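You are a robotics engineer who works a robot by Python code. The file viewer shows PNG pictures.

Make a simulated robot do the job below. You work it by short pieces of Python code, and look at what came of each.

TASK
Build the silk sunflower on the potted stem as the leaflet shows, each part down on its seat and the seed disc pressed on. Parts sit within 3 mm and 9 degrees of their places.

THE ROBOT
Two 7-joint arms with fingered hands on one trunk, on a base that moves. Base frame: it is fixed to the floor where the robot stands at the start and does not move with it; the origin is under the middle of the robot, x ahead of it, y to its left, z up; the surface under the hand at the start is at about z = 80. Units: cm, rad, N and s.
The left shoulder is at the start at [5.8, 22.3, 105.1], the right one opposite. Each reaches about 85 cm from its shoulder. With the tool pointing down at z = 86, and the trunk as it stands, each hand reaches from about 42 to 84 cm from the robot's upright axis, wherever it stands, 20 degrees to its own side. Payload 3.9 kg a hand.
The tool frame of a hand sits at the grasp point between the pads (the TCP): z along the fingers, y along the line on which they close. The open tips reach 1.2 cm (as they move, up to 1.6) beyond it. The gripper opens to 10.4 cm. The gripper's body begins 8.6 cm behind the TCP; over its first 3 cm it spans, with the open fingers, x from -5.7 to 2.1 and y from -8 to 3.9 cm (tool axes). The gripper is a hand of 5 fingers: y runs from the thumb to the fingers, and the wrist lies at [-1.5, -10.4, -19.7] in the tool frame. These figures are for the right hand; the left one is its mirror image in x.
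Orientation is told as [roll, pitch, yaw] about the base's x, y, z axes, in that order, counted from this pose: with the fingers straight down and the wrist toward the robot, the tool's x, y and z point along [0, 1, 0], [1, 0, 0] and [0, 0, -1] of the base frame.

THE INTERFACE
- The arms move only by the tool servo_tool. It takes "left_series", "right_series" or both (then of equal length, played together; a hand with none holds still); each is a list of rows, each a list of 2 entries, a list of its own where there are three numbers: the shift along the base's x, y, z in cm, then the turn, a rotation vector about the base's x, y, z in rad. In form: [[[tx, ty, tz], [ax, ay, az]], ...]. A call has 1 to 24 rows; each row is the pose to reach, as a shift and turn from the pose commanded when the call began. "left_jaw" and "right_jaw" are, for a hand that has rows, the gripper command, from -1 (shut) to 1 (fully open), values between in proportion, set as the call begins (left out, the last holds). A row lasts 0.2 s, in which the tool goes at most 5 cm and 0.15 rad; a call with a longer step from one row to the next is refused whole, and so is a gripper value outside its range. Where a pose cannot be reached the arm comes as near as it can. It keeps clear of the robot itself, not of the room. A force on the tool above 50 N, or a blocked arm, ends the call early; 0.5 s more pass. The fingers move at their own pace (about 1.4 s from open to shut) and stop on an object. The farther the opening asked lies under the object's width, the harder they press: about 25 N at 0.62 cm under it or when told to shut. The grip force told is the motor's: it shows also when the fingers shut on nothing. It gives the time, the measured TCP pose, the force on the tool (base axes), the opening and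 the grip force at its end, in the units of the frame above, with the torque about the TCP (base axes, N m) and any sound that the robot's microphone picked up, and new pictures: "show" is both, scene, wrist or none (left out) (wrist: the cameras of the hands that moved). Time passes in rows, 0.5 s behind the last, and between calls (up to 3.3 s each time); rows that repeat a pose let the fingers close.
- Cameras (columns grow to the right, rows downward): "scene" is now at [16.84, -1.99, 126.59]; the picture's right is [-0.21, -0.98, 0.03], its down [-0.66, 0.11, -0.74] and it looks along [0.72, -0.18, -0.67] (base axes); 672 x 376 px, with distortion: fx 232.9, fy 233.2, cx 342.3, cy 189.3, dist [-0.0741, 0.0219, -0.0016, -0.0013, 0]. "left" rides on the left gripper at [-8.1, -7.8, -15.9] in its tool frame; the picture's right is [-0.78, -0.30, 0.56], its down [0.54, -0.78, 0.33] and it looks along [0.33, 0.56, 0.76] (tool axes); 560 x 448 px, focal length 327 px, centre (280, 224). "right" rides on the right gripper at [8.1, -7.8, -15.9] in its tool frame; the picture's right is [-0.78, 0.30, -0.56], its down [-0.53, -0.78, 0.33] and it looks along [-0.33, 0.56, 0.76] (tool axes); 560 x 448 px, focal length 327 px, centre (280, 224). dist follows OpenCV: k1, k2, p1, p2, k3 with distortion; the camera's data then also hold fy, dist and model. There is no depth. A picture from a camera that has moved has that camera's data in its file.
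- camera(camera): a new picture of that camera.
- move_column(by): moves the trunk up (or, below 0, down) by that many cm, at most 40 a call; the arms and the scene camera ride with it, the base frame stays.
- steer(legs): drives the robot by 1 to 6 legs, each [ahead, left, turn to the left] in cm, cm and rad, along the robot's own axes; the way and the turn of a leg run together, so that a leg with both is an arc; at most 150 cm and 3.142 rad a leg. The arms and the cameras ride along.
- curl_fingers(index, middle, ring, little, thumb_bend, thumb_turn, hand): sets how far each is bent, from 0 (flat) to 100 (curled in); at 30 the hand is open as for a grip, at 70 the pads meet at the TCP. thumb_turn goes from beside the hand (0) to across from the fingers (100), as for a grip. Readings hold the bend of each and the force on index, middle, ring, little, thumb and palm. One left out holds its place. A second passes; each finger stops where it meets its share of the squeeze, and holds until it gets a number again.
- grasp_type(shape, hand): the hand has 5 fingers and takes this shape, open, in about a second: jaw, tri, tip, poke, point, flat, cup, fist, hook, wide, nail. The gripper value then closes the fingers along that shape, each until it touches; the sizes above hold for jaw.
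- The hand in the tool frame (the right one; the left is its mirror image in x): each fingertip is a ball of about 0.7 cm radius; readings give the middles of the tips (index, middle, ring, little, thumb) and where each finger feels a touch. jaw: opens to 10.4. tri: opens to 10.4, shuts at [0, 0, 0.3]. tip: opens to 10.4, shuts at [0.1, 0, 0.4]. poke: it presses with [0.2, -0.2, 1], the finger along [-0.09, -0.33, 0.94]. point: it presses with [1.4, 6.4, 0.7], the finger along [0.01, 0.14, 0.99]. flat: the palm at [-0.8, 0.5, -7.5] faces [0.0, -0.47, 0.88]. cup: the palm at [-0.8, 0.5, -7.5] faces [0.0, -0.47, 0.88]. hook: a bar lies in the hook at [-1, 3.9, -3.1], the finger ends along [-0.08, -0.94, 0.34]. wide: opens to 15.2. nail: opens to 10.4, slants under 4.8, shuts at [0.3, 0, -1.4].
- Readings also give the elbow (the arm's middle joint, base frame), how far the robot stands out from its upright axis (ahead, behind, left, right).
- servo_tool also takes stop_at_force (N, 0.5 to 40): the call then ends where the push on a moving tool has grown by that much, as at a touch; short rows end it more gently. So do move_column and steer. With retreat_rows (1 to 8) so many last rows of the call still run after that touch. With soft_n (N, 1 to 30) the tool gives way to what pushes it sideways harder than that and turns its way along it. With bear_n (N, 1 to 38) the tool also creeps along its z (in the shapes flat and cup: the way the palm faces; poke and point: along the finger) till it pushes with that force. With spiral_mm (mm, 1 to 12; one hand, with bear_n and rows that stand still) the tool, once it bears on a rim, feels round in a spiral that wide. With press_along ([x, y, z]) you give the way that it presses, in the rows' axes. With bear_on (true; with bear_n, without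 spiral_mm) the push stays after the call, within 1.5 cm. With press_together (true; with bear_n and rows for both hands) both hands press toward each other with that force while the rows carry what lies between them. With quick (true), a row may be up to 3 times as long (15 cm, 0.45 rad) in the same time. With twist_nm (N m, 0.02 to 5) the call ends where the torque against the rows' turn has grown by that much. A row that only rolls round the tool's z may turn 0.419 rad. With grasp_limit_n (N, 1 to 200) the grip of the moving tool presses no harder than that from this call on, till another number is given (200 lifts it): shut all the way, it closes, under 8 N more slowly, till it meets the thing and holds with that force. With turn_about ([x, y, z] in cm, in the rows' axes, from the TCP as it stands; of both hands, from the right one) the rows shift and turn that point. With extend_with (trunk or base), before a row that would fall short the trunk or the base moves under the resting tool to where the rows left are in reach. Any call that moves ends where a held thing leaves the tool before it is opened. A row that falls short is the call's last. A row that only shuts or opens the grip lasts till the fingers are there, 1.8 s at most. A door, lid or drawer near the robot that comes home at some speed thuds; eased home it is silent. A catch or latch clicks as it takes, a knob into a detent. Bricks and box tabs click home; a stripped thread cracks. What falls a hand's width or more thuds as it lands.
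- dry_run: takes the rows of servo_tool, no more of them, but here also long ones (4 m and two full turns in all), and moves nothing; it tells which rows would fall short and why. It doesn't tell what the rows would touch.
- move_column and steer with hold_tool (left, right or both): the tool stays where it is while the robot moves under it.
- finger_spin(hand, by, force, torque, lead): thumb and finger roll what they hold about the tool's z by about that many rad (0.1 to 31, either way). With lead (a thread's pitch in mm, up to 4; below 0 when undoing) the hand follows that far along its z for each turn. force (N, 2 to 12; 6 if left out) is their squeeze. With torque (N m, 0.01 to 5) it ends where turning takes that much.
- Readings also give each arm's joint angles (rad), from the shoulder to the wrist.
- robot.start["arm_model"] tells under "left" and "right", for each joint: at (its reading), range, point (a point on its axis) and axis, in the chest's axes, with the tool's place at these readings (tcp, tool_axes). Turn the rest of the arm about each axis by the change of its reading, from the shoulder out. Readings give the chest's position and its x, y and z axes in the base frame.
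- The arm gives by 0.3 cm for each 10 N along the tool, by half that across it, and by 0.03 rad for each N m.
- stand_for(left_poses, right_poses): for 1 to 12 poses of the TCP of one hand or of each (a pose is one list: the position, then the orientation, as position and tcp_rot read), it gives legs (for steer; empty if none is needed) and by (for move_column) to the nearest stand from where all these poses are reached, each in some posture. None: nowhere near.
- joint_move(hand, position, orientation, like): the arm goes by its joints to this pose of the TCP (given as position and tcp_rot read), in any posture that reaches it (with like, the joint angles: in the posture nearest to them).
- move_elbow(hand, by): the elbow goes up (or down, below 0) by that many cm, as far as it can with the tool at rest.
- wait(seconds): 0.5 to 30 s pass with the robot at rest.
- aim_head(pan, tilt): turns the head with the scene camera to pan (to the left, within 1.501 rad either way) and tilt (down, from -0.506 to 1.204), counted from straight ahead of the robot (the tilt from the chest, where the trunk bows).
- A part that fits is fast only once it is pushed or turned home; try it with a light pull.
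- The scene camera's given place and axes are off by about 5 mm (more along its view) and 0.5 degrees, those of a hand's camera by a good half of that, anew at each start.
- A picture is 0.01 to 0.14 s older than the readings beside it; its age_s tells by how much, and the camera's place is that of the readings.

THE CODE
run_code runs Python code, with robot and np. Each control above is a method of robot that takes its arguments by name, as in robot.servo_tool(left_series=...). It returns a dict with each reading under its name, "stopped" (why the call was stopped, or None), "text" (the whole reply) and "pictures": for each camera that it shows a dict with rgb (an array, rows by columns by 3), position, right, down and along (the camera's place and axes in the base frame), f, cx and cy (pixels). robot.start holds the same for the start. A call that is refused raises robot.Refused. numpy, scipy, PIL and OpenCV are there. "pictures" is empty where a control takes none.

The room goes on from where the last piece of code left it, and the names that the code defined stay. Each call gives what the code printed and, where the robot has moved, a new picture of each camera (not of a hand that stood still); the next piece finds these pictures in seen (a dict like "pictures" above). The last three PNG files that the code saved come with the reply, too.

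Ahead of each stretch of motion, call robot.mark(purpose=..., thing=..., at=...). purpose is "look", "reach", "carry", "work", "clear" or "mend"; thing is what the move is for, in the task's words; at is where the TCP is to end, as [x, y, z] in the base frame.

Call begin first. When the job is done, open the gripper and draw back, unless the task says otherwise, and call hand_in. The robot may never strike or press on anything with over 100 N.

Request:
begin()

```text
The code runs in /workdir/runs/start0.
time: 0.0
left_position: [52.46, 20.47, 116.6]
left_tcp_rot: [0.002, 0.002, 0.002]
left_wrist_force: [0.4, 0.1, 0.3]
left_ft_torque: [0.02, -0.01, 0.0]
left_gripper_width: 10.38
left_finger_force: 0.1
left_shape: jaw
left_bend: [30.0, 30.0, 30.0, 30.0, 30.0, 97.0]
left_finger forces: [0.0, 0.0, 0.0, 0.0, 0.0, 0.0]
left_fingertips: [[-0.64, 5.78, 0.25], [1.09, 5.91, 0.41], [2.75, 6.05, 0.11], [4.31, 5.7, -1.9], [0.02, -5.92, 0.2]]
left_joint angles: [2.042, 0.625, -0.93, 1.555, 1.262, -1.984, 0.777]
left_elbow: [31.7, 40.28, 114.52]
right_position: [53.94, -31.94, 111.46]
right_tcp_rot: [0.0, 0.002, 0.002]
right_wrist_force: [0.7, 0.0, -0.6]
right_ft_torque: [-0.01, -0.03, 0.0]
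right_gripper_width: 10.38
right_finger_force: 0.1
right_shape: jaw
right_bend: [30.0, 30.0, 30.0, 30.0, 30.0, 97.0]
right_finger forces: [0.1, 0.0, 0.0, 0.0, 0.0, 0.0]
right_fingertips: [[0.54, 5.81, 0.32], [-1.11, 5.88, 0.36], [-2.77, 5.95, 0.02], [-4.29, 5.7, -1.88], [0.02, -5.89, 0.2]]
right_joint angles: [1.857, 0.88, -0.836, 1.588, -1.908, 1.873, -2.608]
right_elbow: [27.62, -46.57, 109.01]
trunk travel left (down, up): [-17.5, 21.6]
robot x, y, heading: [-0.24, -0.44, 0.005]
stands out: [61.5, 42.3, 48.2, 54.5]
chest position: [2.12, -0.16, 105.68]
chest axes: [[0.9857, 0.0001, -0.1687], [0.0, 1.0, 0.0005], [0.1687, -0.0005, 0.9857]]
head pan, tilt: [-0.209, 0.564]
at 0 s; pictures: scene, right, left
```

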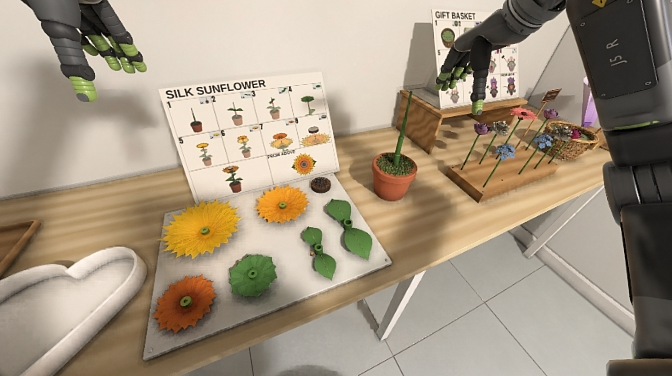

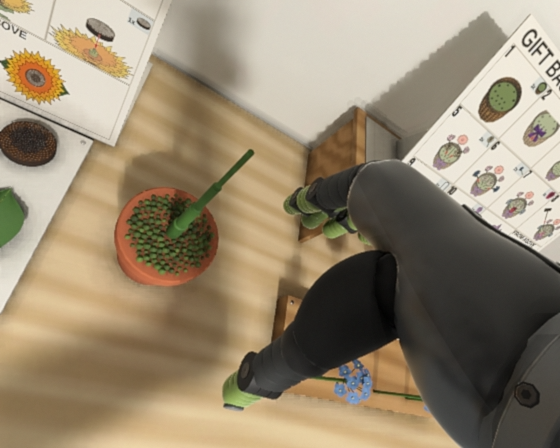

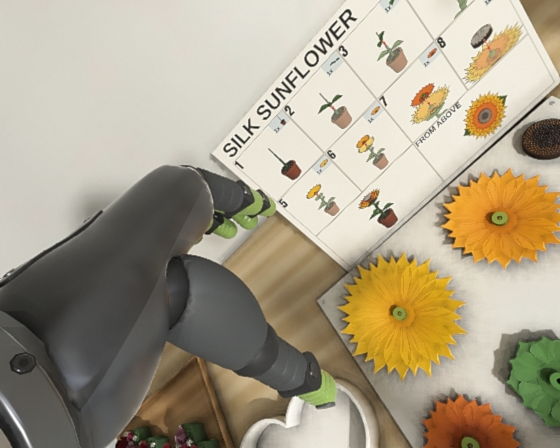

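```python
import os, json
from PIL import Image
print(os.getcwd(), os.listdir('.'))
print(robot.start.keys())
P=robot.start['pictures']
for k,v in P.items():
    print(k,{a:(b if a!='rgb' else b.shape) for a,b in v.items()})
def crop(p,box,s,name):
    im=Image.fromarray(p['rgb']).crop(box)
    im=im.resize((int(im.width*s),int(im.height*s)),Image.LANCZOS); im.save(name)
crop(P['scene'],(140,60,440,370),4,'a.png')
crop(P['left'],(200,0,560,290),4,'b.png')
crop(P['right'],(0,0,280,300),4,'c.png')
print(robot.start['arm_model'])
```

```text
/workdir/runs/start0 ['now.json', '.link', '.new', '.mark', '.shown', 'printed.txt', 'pics']
dict_keys(['stopped', 'text', 'time', 'left_position', 'left_tcp_rot', 'left_wrist_force', 'left_ft_torque', 'left_gripper_width', 'left_finger_force', 'left_shape', 'left_bend', 'left_finger forces', 'left_fingertips', 'left_joint angles', 'left_elbow', 'right_position', 'right_tcp_rot', 'right_wrist_force', 'right_ft_torque', 'right_gripper_width', 'right_finger_force', 'right_shape', 'right_bend', 'right_finger forces', 'right_fingertips', 'right_joint angles', 'right_elbow', 'trunk travel left (down, up)', 'robot x, y, heading', 'stands out', 'chest position', 'chest axes', 'head pan, tilt', 'pictures', 'arm_model'])
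scene {'position': array([ 16.84,  -1.99, 126.59]), 'right': array([-0.2055, -0.978 ,  0.0347]), 'down': array([-0.658 ,  0.1119, -0.7446]), 'along': array([ 0.7244, -0.1759, -0.6666]), 'f': 232.9, 'cx': 342.3, 'cy': 189.3, 'fy': 233.2, 'dist': array([-0.0741,  0.0219, -0.0016, -0.0013,  0.    ]), 'model': 'radial', 'age_s': 0.048, 'rgb': (376, 672, 3)}
right {'position': array([ 46.17, -23.99, 127.4 ]), 'right': array([ 0.2959, -0.7751,  0.5583]), 'down': array([-0.7772, -0.5351, -0.3311]), 'along': array([ 0.5554, -0.3359, -0.7607]), 'f': 327.2, 'cx': 280.0, 'cy': 224.0, 'age_s': 0.03, 'rgb': (448, 560, 3)}
left {'position': array([ 44.6 ,  12.51, 132.26]), 'right': array([-0.297 , -0.7765, -0.5557]), 'down': array([-0.7783,  0.534 , -0.3302]), 'along': array([ 0.5532,  0.3344, -0.7629]), 'f': 327.2, 'cx': 280.0, 'cy': 224.0, 'age_s': 0.036, 'rgb': (448, 560, 3)}
{'left': {'at': [2.04204, 0.62518, -0.92939, 1.55596, 1.2617, -1.98444, 0.77685], 'range': [[-1.15192, 2.96706], [-0.40143, 2.56563], [-2.56563, 2.56563], [0.03491, 2.51327], [-2.86234, 2.86234], [-2.00713, 2.00713], [-3.00197, 3.00197]], 'point': [[3.76, 15.41, 0.03], [3.76, 22.36, 0.02], [10.85, 28.11, 3.65], [27.7, 40.23, 13.62], [30.64, 35.23, 21.61], [33.83, 22.05, 37.07], [37.83, 22.05, 33.31]], 'axis': [[-0.0001, -1.0, 0.0005], [-0.4559, 0.0005, 0.89], [-0.7218, -0.5853, -0.3694], [0.6769, -0.4855, -0.5533], [-0.1552, 0.6406, -0.752], [-0.4795, -0.7144, -0.5096], [-0.7284, 0.0002, 0.6851]], 'slides': [False, False, False, False, False, False, False], 'tcp': [47.47, 20.54, 19.41], 'tool_axes': [[-0.0011, 1.0, -0.0015], [0.9855, 0.0013, 0.1694], [0.1694, -0.0013, -0.9855]]}, 'right': {'at': [1.85738, 0.87965, -0.83619, 1.5879, -1.90747, 1.87256, -2.6077], 'range': [[-1.15192, 2.96706], [-0.40143, 2.56563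], [-2.56563, 2.56563], [0.03491, 2.51327], [-2.86234, 2.86234], [-2.00713, 2.00713], [-3.00197, 3.00197]], 'point': [[3.76, -15.3, 0.04], [3.76, -22.25, 0.05], [9.76, -29.82, 1.83], [24.49, -46.55, 7.62], [29.07, -43.36, 15.77], [36.2, -33.36, 32.26], [40.21, -33.36, 28.49]], 'axis': [[-0.0001, -1.0, 0.0005], [0.2848, -0.0005, -0.9586], [0.6109, -0.7705, 0.1819], [-0.7065, -0.4269, 0.5644], [0.3467, 0.4865, 0.802], [-0.3489, 0.8605, -0.3712], [0.7283, -0.0003, -0.6853]], 'slides': [False, False, False, False, False, False, False], 'tcp': [49.83, -31.87, 14.59], 'tool_axes': [[-0.0001, 1.0, -0.0006], [0.9856, 0.0002, 0.1692], [0.1692, -0.0006, -0.9856]]}}
at 0 s; pictures: a.png, b.png, c.png
```

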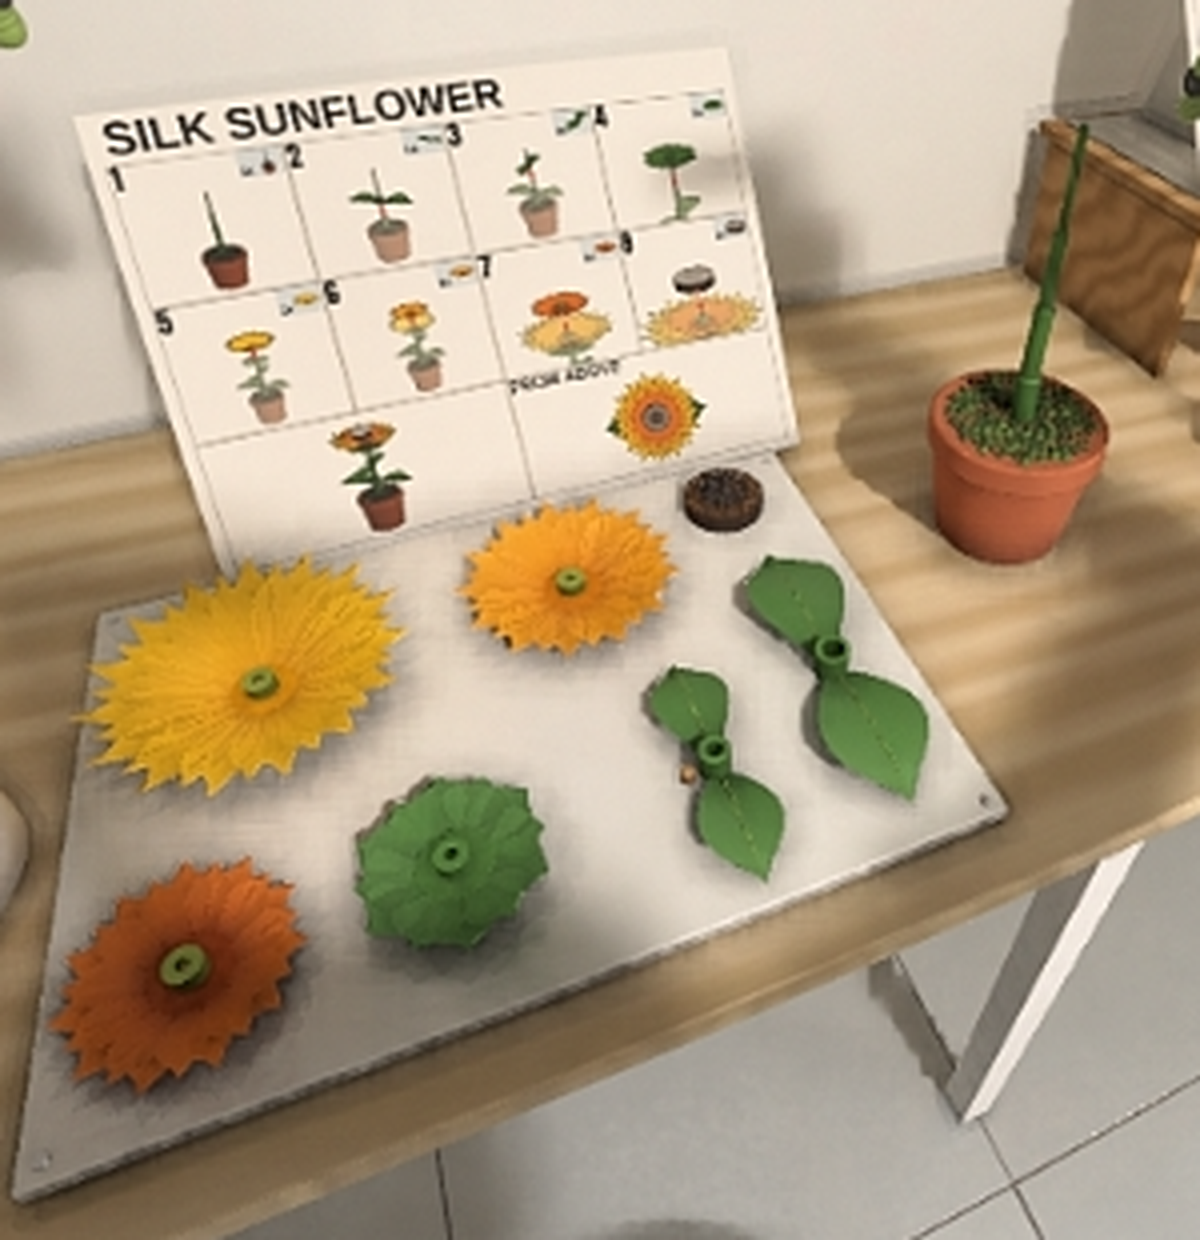

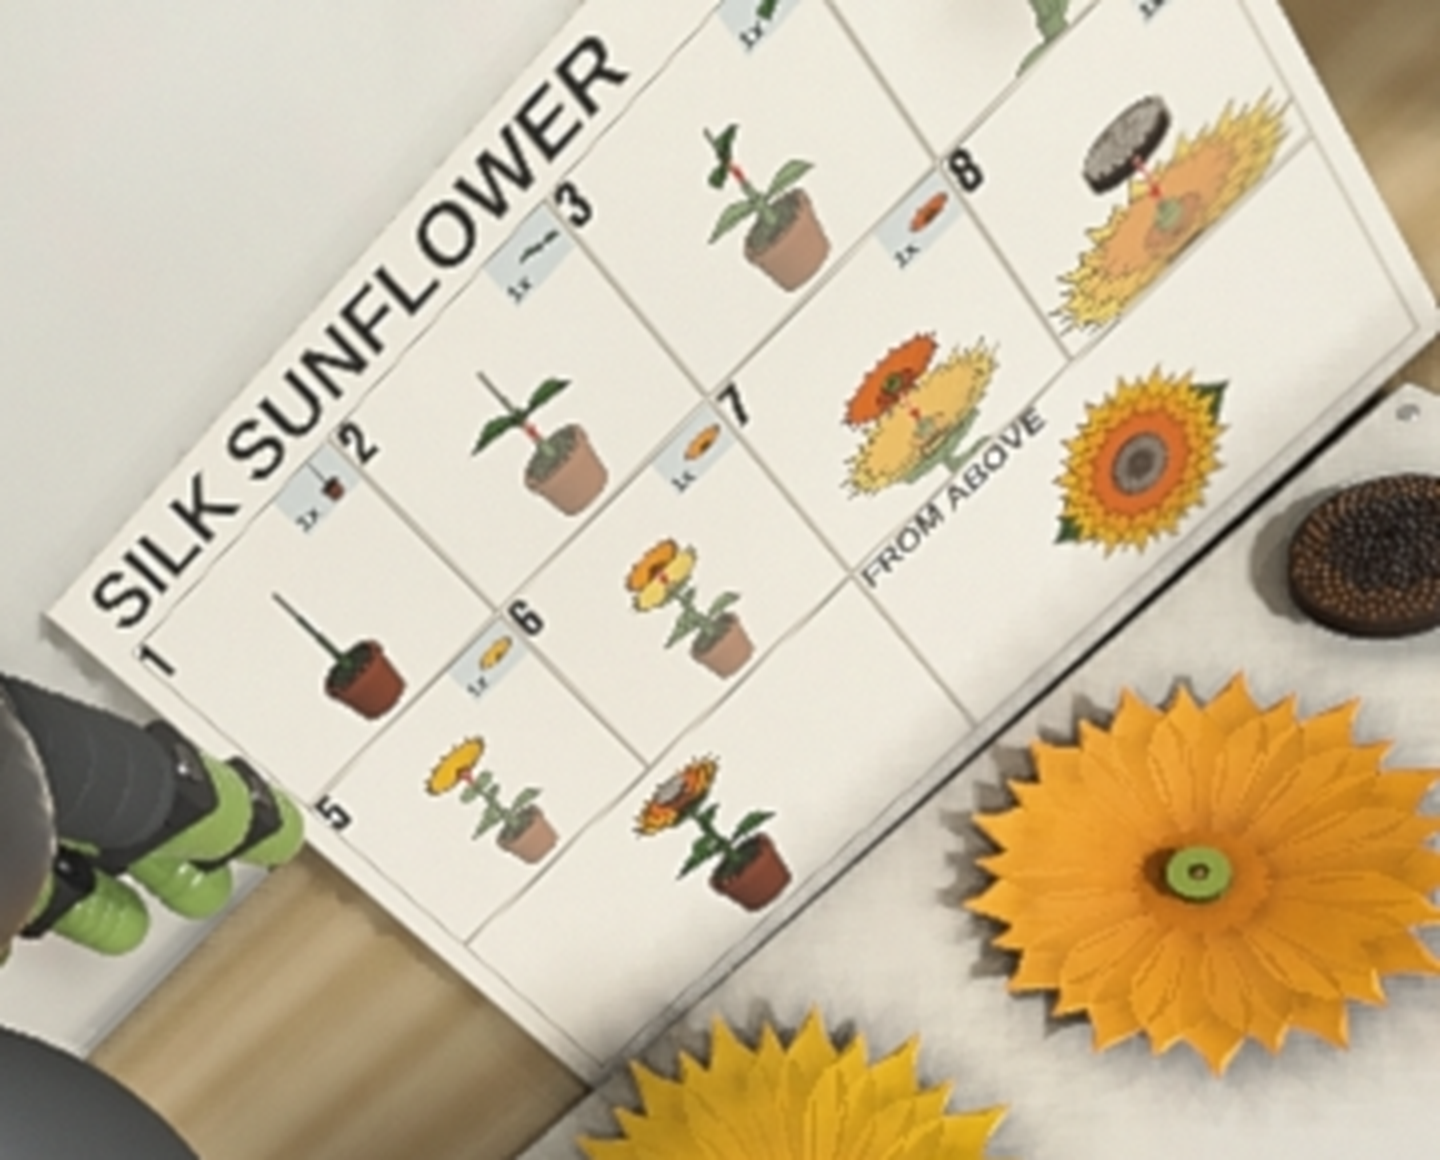

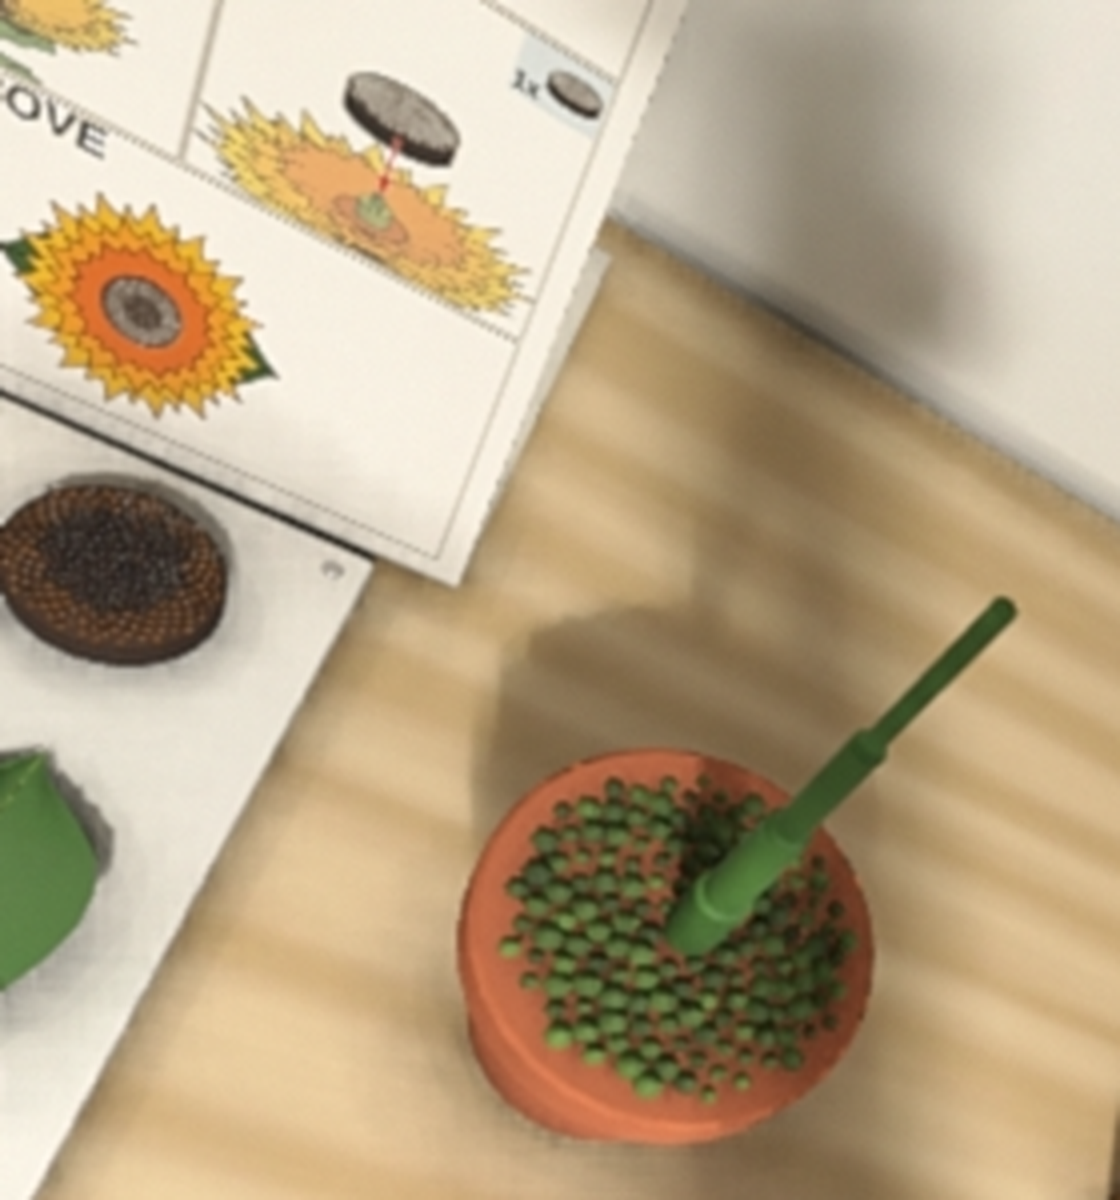

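```python
import cv2
from scipy.spatial.transform import Rotation as Rot
from scipy.optimize import least_squares
np.set_printoptions(precision=3,suppress=True,linewidth=160)
def camR(p): return np.array([p['right'],p['down'],p['along']],float)
def Kd(p):
    K=np.array([[p['f'],0,p['cx']],[0,p.get('fy',p['f']),p['cy']],[0,0,1.]])
    return K,np.array(p.get('dist',np.zeros(5)),float)
def ray(p,u,v):
    K,d=Kd(p)
    n=cv2.undistortPointsIter(np.array([[[u,v]]],float),K,d,None,None,(cv2.TERM_CRITERIA_COUNT|cv2.TERM_CRITERIA_EPS,50,1e-9))[0,0]
    r=camR(p).T@np.array([n[0],n[1],1.]); return r/np.linalg.norm(r)
def proj(p,X):
    X=np.asarray(X,float); sh=X.shape[:-1]
    c=(X.reshape(-1,3)-p['position'])@camR(p).T
    x=c[:,0]/c[:,2]; y=c[:,1]/c[:,2]
    K,d=Kd(p); r2=x*x+y*y; k=1+d[0]*r2+d[1]*r2**2+d[4]*r2**3
    xd=x*k+2*d[2]*x*y+d[3]*(r2+2*x*x); yd=y*k+d[2]*(r2+2*y*y)+2*d[3]*x*y
    return np.stack([K[0,0]*xd+K[0,2],K[1,1]*yd+K[1,2]],-1).reshape(sh+(2,))
def onz(p,u,v,z):
    r=ray(p,u,v); return p['position']+r*(z-p['position'][2])/r[2]
def tri(obs):
    A=np.zeros((3,3));b=np.zeros(3)
    for p,u,v in obs:
        r=ray(p,u,v);M=np.eye(3)-np.outer(r,r);A+=M;b+=M@p['position']
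    X=np.linalg.solve(A,b)
    return X,[np.round(proj(p,X)-[u,v],2) for p,u,v in obs]
def avgpic(name,n=6):
    ps=[robot.camera(camera=name)['pictures'][name] for _ in range(n)]
    q=dict(ps[-1]); q['rgb']=np.mean([p['rgb'].astype(float) for p in ps],0).round().astype(np.uint8); return q
def zoom(p,box,s,name,pts=None,grid=10):
    x0,y0,x1,y1=box
    im=np.array(Image.fromarray(p['rgb']).crop(box).resize(((x1-x0)*s,(y1-y0)*s),Image.BICUBIC)).copy()
    if grid:
        for x in range((x0//grid+1)*grid,x1,grid):
            X=int((x-x0+.5)*s); cv2.line(im,(X,0),(X,8),(0,0,255),1); cv2.putText(im,str(x),(X-12,20),0,.38,(0,0,255),1)
        for y in range((y0//grid+1)*grid,y1,grid):
            Y=int((y-y0+.5)*s); cv2.line(im,(0,Y),(8,Y),(0,0,255),1); cv2.putText(im,str(y),(10,Y+4),0,.38,(0,0,255),1)
    if pts is not None:
        for u,v in np.reshape(pts,(-1,2)):
            if np.isfinite(u+v) and abs(u)+abs(v)<5000: cv2.circle(im,(int((u-x0+.5)*s),int((v-y0+.5)*s)),1,(255,0,255),-1)
    if name: Image.fromarray(im).save(name)
    return im
def plane_view(p,O,ex,ey,w,h,s):
    a,b=np.meshgrid(np.arange(int(w*s))/s,np.arange(int(h*s))/s)
    X=np.array(O)+a[...,None]*np.array(ex)+b[...,None]*np.array(ey)
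    uv=proj(p,X).astype(np.float32)
    return cv2.remap(p['rgb'],uv[...,0],uv[...,1],cv2.INTER_CUBIC)
S0=avgpic('scene');L0=avgpic('left');R0=avgpic('right')
print(S0['position'],L0['position'],R0['position'])
def sc(x,y): return (140+x/4-.5,60+y/4-.5)
def lc(x,y): return (200+x/4-.5,y/4-.5)
def rc(x,y): return (x/4-.5,y/4-.5)
print('tip',tri([(S0,*sc(1083,127)),(R0,*rc(1003,607))]))
print('stem base',tri([(S0,*sc(1024,415)),(R0,*rc(692,935))]))
print('leaflet BR',tri([(S0,*sc(799,444)),(R0,*rc(459,586))]))
print('leaflet TL',tri([(S0,*sc(74,116)),(L0,*lc(45,613))]))
print('orange hub',tri([(S0,*sc(570,578)),(L0,*lc(1199,871))]))
print('yellow hub',tri([(S0,*sc(260,681)),(L0,399.5,313)]))
print('red hub',tri([(S0,*sc(183,964)),(L0,470,444)]))
print('tray corner',tri([(S0,*sc(97,611)),(L0,317,299)]))
print('tray corner2',tri([(S0,*sc(776,455)),(L0,*lc(1405,385)),(R0,*rc(374,562))]))
print('disc',tri([(S0,*sc(723,490)),(R0,*rc(114,562))]))
print('L 8 corner',tri([(S0,*sc(511,383)),(L0,*lc(852,572))]))
print('L 8 corner',tri([(S0,*sc(639,352)),(L0,*lc(1071,360)),(R0,*rc(184,159))]))
```

```text
[ 16.84  -1.99 126.59] [ 44.6   12.51 132.26] [ 46.17 -23.99 127.4 ]
tip (array([ 62.892, -27.299, 110.004]), [array([0.83, 0.55]), array([-0.7 , -2.92])])
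stem base (array([ 62.834, -27.497,  91.25 ]), [array([0.66, 0.3 ]), array([-0.61, -1.53])])
leaflet BR (array([ 74.554, -14.969,  81.434]), [array([0.75, 0.56]), array([-0.63, -2.03])])
leaflet TL (array([ 77.812,  28.259, 108.142]), [array([-1.83,  0.36]), array([ 1.61, -2.49])])
orange hub (array([60.958,  3.523, 82.994]), [array([-1.36,  0.91]), array([ 1.96, -2.72])])
yellow hub (array([55.575, 21.436, 83.028]), [array([-1.06,  0.45]), array([ 1.  , -1.39])])
red hub (array([39.221, 21.658, 82.5  ]), [array([-0.53,  0.26]), array([ 0.46, -0.67])])
tray corner (array([63.265, 32.717, 82.932]), [array([ 0.1 , -0.01]), array([-0.06,  0.06])])
tray corner2 (array([ 73.702, -12.416,  80.896]), [array([-0.94,  1.58]), array([ 2.83, -4.17]), array([-0.37, -1.29])])
disc (array([67.244, -7.953, 83.671]), [array([0.88, 0.69]), array([-1.02, -2.64])])
L 8 corner (array([74.677,  6.652, 89.253]), [array([-1.57,  1.08]), array([ 1.95, -3.49])])
L 8 corner (array([77.277, -2.989, 88.937]), [array([0.19, 1.93]), array([ 0.79, -3.69]), array([-2.08, -3.2 ])])
at 0 s; pictures: none, as the robot has not moved
```

```python
def rect(p,src,dst,size,name=None):
    H,_=cv2.findHomography(np.float32(src),np.float32(dst))
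    im=cv2.warpPerspective(p['rgb'],H,size,flags=cv2.INTER_LANCZOS4)
    if name: Image.fromarray(im).save(name)
    return im
# leaflet grid: cells W x H
W,Hh=380,350
src=[lc(333,441),lc(551,202),lc(500,613),lc(709,398),lc(940,165),lc(646,769),lc(852,572),lc(1071,360),lc(466,942)]
dst=[(1,0),(2,0),(1,1),(2,1),(3,1),(1,2),(2,2),(3,2),(0,2)]
dst=[(40+a*W,60+b*Hh) for a,b in dst]
rect(L0,src,dst,(1600,1180),'a.png')
im=plane_view(S0,[78,36,82],[0,-1,0],[-1,0,0],72,50,20); Image.fromarray(im).save('b.png')
zoom(S0,(280,170,390,290),10,'c.png');
```

```text
at 0 s; pictures: a.png, b.png, c.png
```

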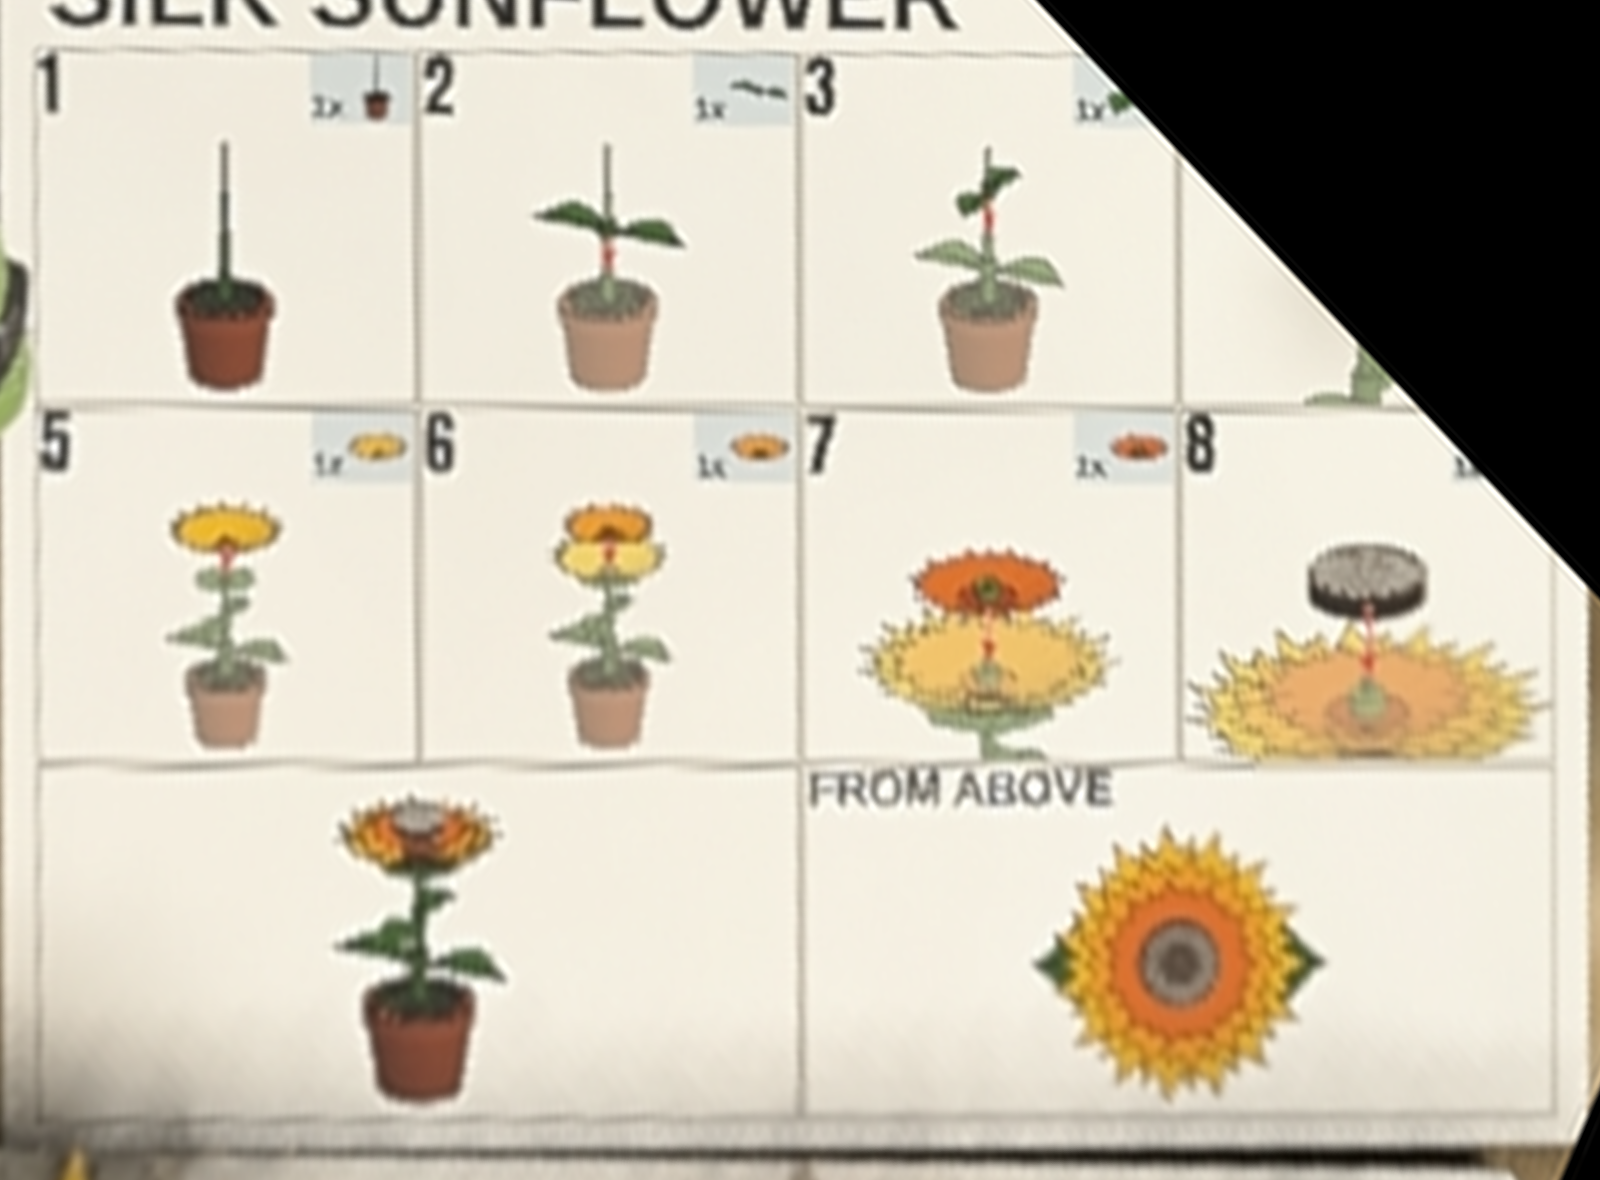

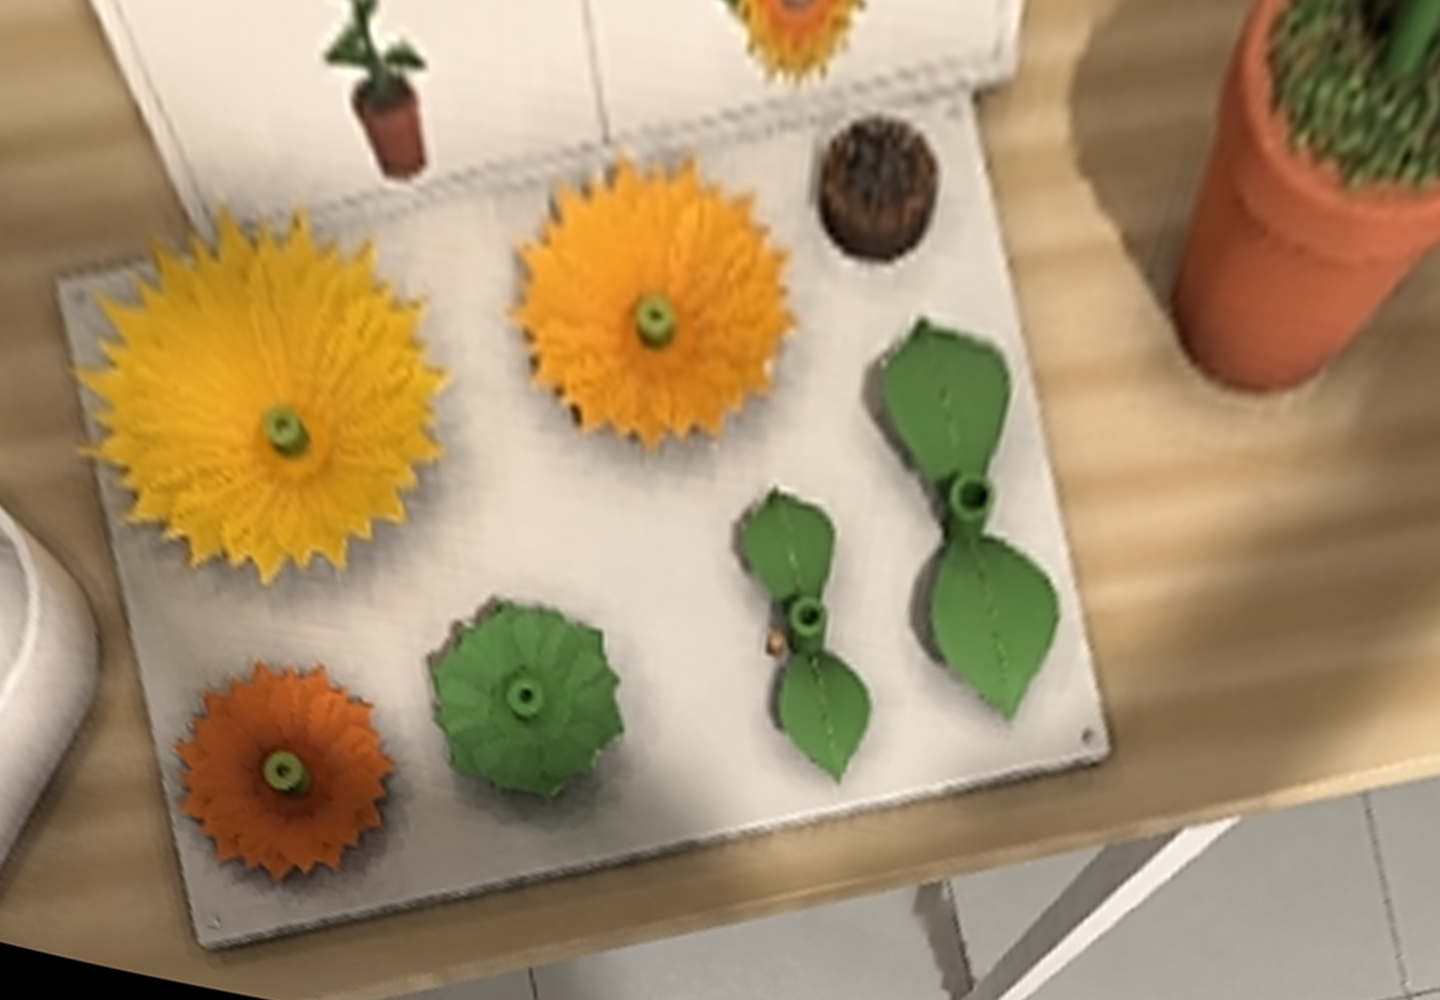

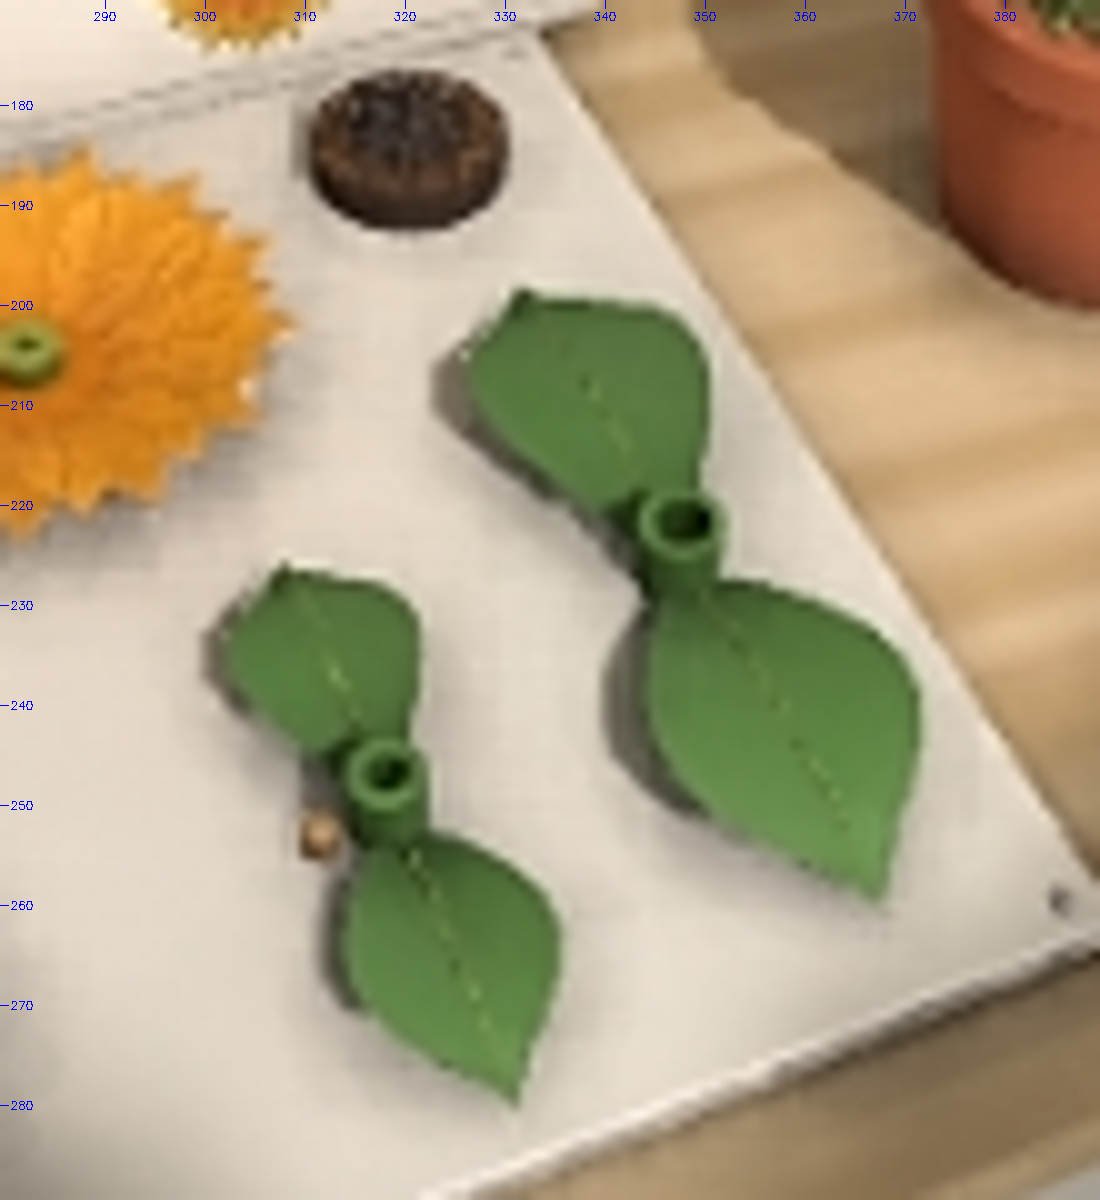

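```python
zoom(R0,(155,140,265,250),10,'a.png')
zoom(S0,(365,80,435,205),10,'b.png')
a=zoom(L0,(470,190,530,250),10,None); b=zoom(L0,(370,283,430,343),10,None); c=zoom(L0,(500,345,560,405),10,None); d=zoom(L0,(440,388,500,448),10,None)
Image.fromarray(np.vstack([np.hstack([a,b]),np.hstack([c,d])])).save('c.png')
```

```text
at 0 s; pictures: a.png, b.png, c.png
```

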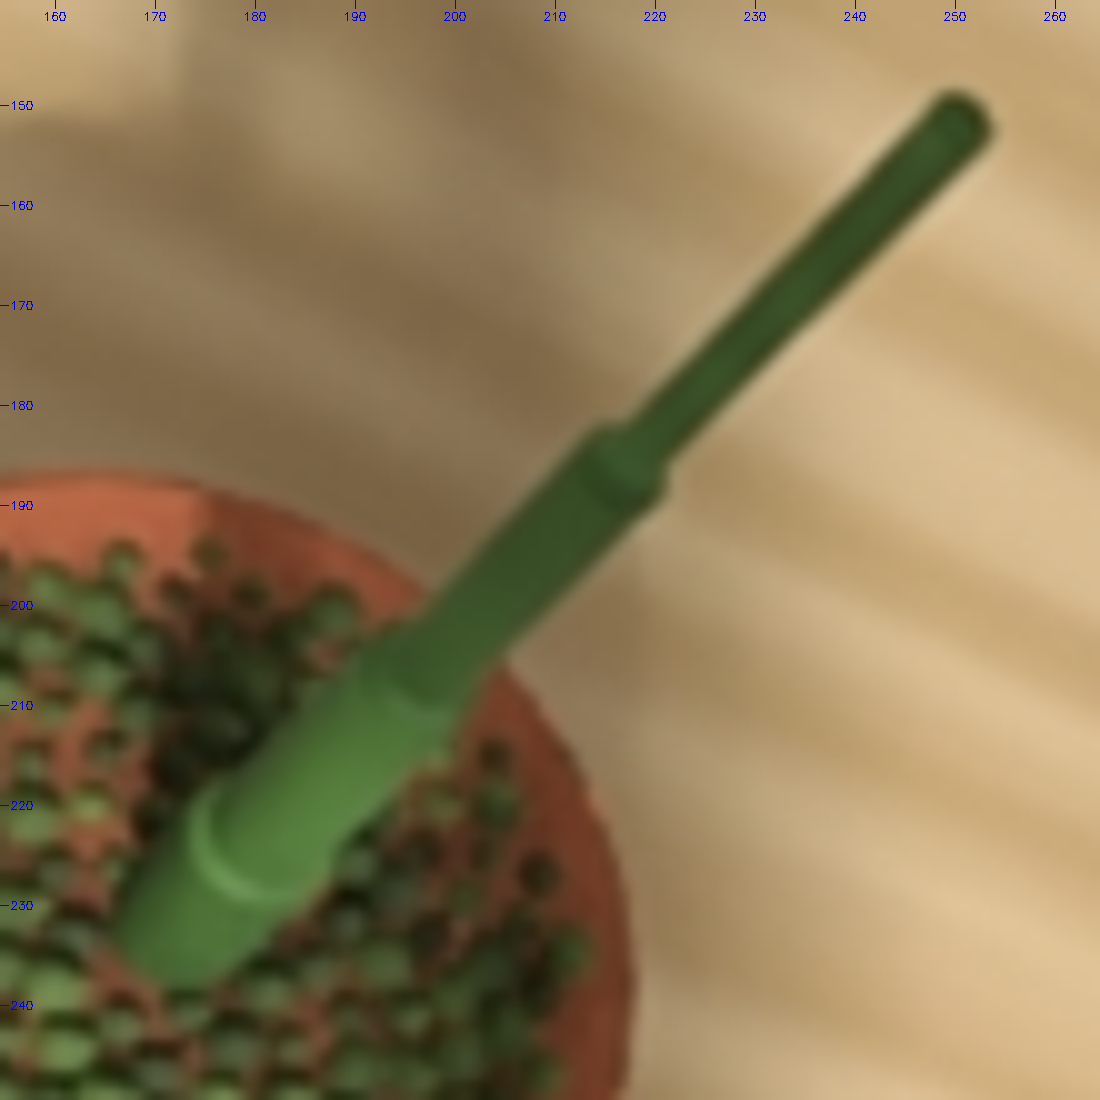

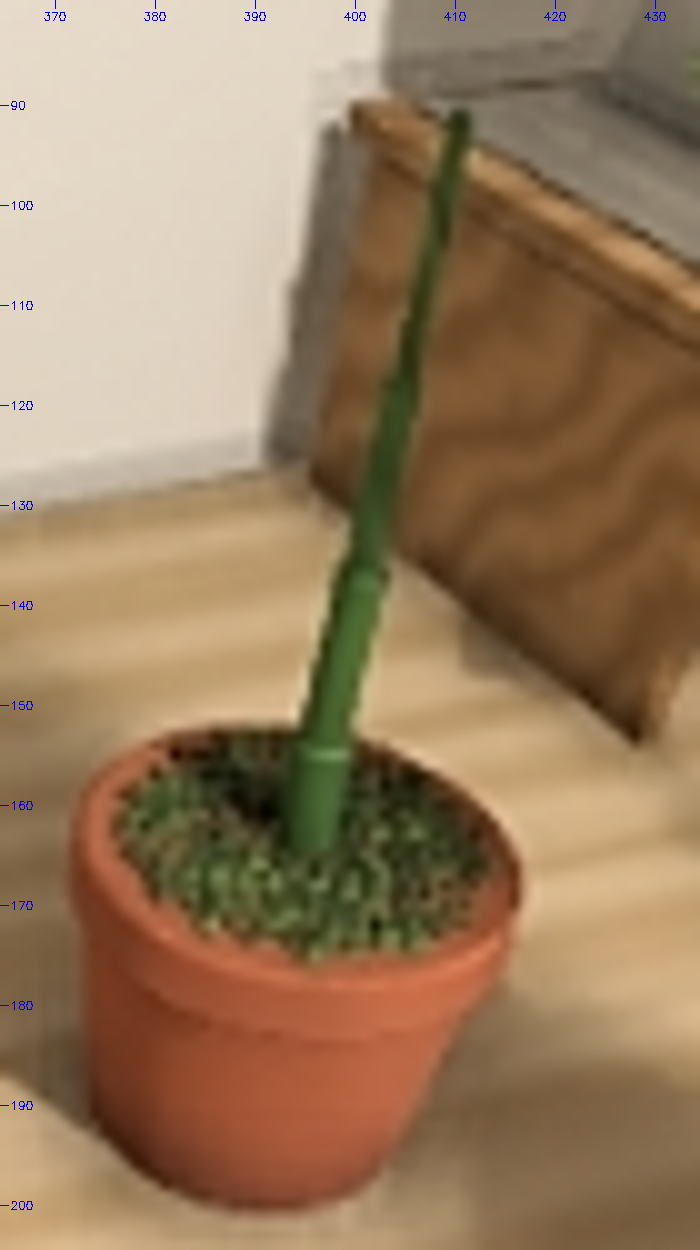

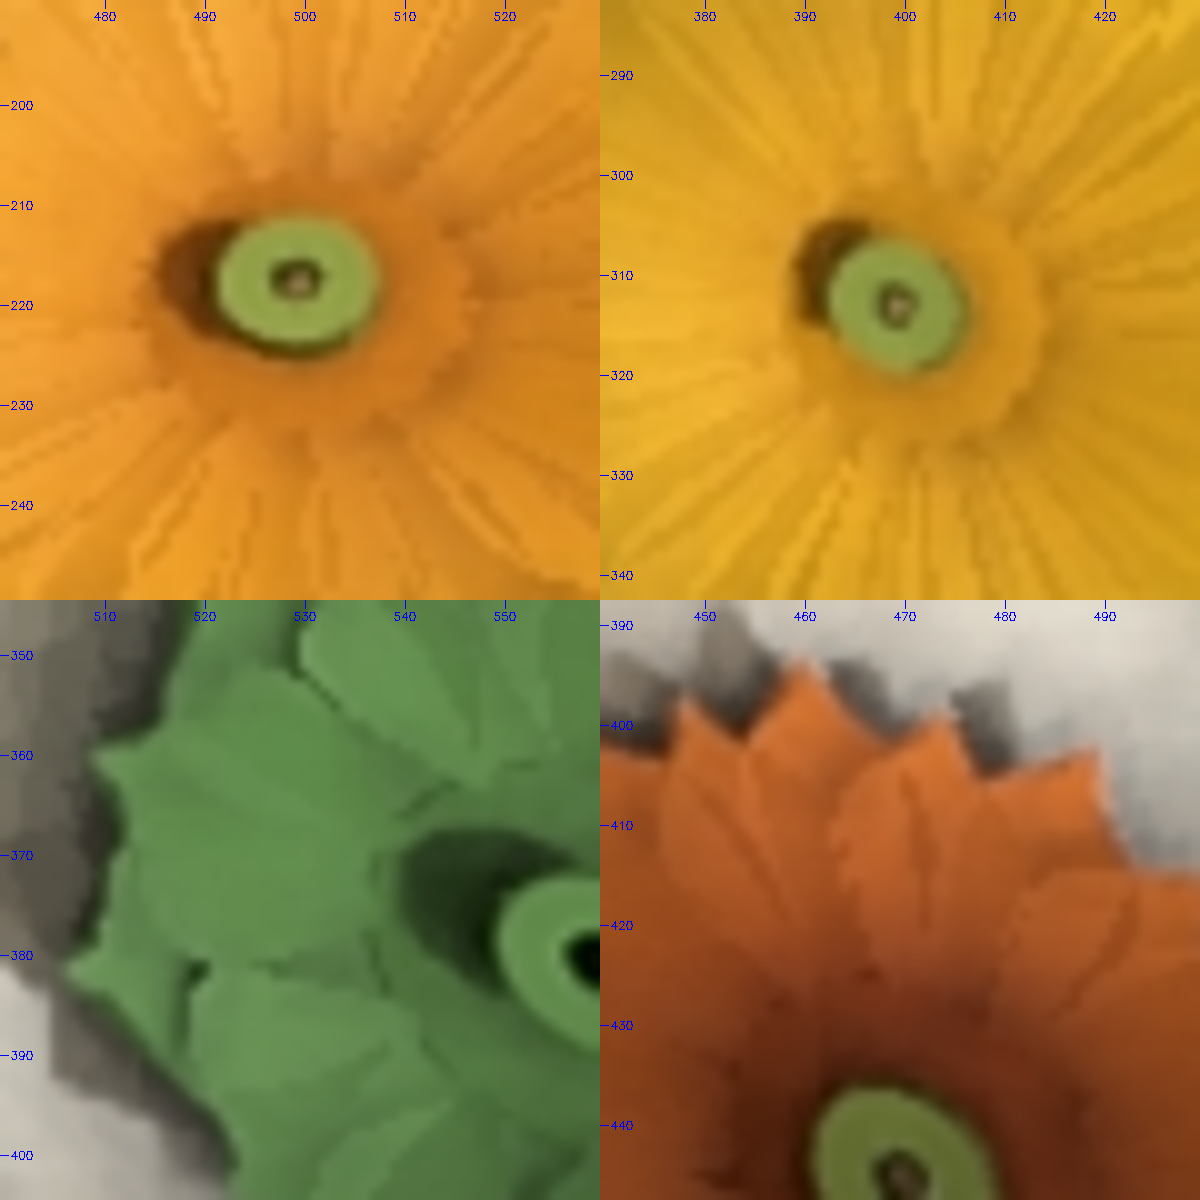

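```python
for nm,s,r in [('tip',(410.6,91),(250.3,151.7)),('sh3',(404.8,118),(216.8,186.2)),('sh2',(401,136.8),(196.5,206.7)),('sh1',(397.3,154),(180.3,223.3)),('base',(395.5,164),(172,233.5))]:
    X,e=tri([(S0,*s),(R0,*r)]); print(nm,X,e, np.linalg.norm(X-R0['position']))
# widths across the stem in R0
g=R0['rgb'].astype(float)
from scipy.ndimage import map_coordinates
def prof(p,c,d,L=12,ch=0):
    t=np.arange(-L,L,.1); d=np.array(d,float)/np.linalg.norm(d)
    return t,map_coordinates(p['rgb'][...,ch].astype(float),[c[1]+t*d[1],c[0]+t*d[0]],order=1)
for c in [(245,157),(235,167.5),(225,178),(210,193),(204,199)]:
    t,v=prof(R0,c,(1,1)); m=(v.min()+min(v[:10].mean(),v[-10:].mean()))/2; i=np.where(v<m)[0]; print(c,t[i[0]],t[i[-1]])
RD=np.array([[0,1,0],[1,0,0],[0,0,-1.]]).T
def Rrpy(rpy): return Rot.from_euler('xyz',rpy).as_matrix()@RD
def rpyR(R): return Rot.from_matrix(R@RD.T).as_euler('xyz')
def toolR(yaw,tilt,side='right',pitch=0):
    # tilt (deg) about tool y so that 'up' leans to the thumb/index side
    s=1 if side=='right' else -1
    return Rot.from_euler('z',yaw,degrees=True).as_matrix()@Rot.from_euler('y',pitch,degrees=True).as_matrix()@Rot.from_euler('x',s*tilt,degrees=True).as_matrix()@RD
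print('up in tool',toolR(0,28).T@[0,0,1])
AM=robot.start['arm_model']
def fk(side,q,st):
    m=AM[side]; R=np.eye(3); t=np.zeros(3); pts=[]
    for i in range(7):
        a=np.array(m['axis'][i]);a=a/np.linalg.norm(a); p=np.array(m['point'][i]); pts.append(R@p+t)
        Ri=Rot.from_rotvec(a*(q[i]-m['at'][i])).as_matrix()
        t=t+R@(p-Ri@p); R=R@Ri
    C=np.array(st['chest axes']).T; c=np.array(st['chest position'])
    return C@(R@np.array(m['tcp'])+t)+c, C@R@np.array(m['tool_axes']).T, np.array(pts)@C.T+c
st=robot.start
print(fk('right',st['right_joint angles'],st))
def ik(side,P,R,q0,st,w=0.05):
    rg=np.array(AM[side]['range']); q0=np.clip(q0,rg[:,0]+.021,rg[:,1]-.021)
    def f(q):
        p,r,_=fk(side,q,st); return np.r_[p-P,30*Rot.from_matrix(r@R.T).as_rotvec(),w*(q-q0)]
    s=least_squares(f,q0,bounds=(rg[:,0]+.02,rg[:,1]-.02),max_nfev=60); return s.x,np.linalg.norm(s.fun[:6])
for nm,u,v in [('big',347.7,221.7),('small',318,246.8),('calyx',*sc(450,853))]:
    print(nm,onz(S0,u,v,83))
print(onz(S0,*sc(20,1197),81),onz(S0,*sc(1010,812),81),onz(S0,*sc(97,611),81),onz(S0,*sc(776,455),81))
print(onz(S0,332,198.5,81.2),onz(S0,367.5,260,81.2),onz(S0,308,226,81.2),onz(S0,331,280,81.2))
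```

```text
tip [ 62.766 -27.299 110.101] [array([0.83, 0.54]), array([-0.7 , -2.92])] 24.199316441203766
sh3 [ 62.95  -27.374 103.905] [array([0.71, 0.39]), array([-0.66, -2.06])] 29.069707253895917
sh2 [ 62.933 -27.396  99.074] [array([0.52, 0.27]), array([-0.49, -1.38])] 33.090601458383695
sh1 [ 62.972 -27.425  94.097] [array([0.44, 0.21]), array([-0.41, -1.07])] 37.45959284396688
base [ 62.862 -27.518  91.004] [array([0.52, 0.24]), array([-0.48, -1.21])] 40.1964041237689
(245, 157) -2.8000000000000327 3.5999999999999446
(235, 167.5) -2.8000000000000327 3.0999999999999464
(225, 178) -2.8000000000000327 2.6999999999999478
(210, 193) -4.500000000000027 4.699999999999939
(204, 199) -4.000000000000028 4.499999999999943
up in tool [ 0.469  0.    -0.883]
(array([ 53.694, -32.062, 111.624]), array([[ 0.   ,  1.   ,  0.   ],
       [ 1.   , -0.   , -0.001],
       [-0.001,  0.   , -1.   ]]), array([[  5.833, -15.46 , 105.077],
       [  5.835, -22.41 , 105.084],
       [ 12.047, -29.982, 105.82 ],
       [ 27.538, -46.719, 109.027],
       [ 33.43 , -43.535, 116.289],
       [ 43.245, -33.547, 131.344],
       [ 46.56 , -33.549, 126.951]]))
big [ 52.416 -12.36   83.   ]
small [46.547 -4.314 83.   ]
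calyx [42.7    9.518 83.   ]
[31.097 26.371 81.   ] [ 40.797 -19.891  81.   ] [65.315 34.27  81.   ] [ 74.317 -12.832  81.   ]
[ 62.881 -10.334  81.2  ] [ 42.349 -14.656  81.2  ] [54.261 -2.78  81.2  ] [39.268 -5.953 81.2  ]
at 0 s; pictures: none, as the robot has not moved
```

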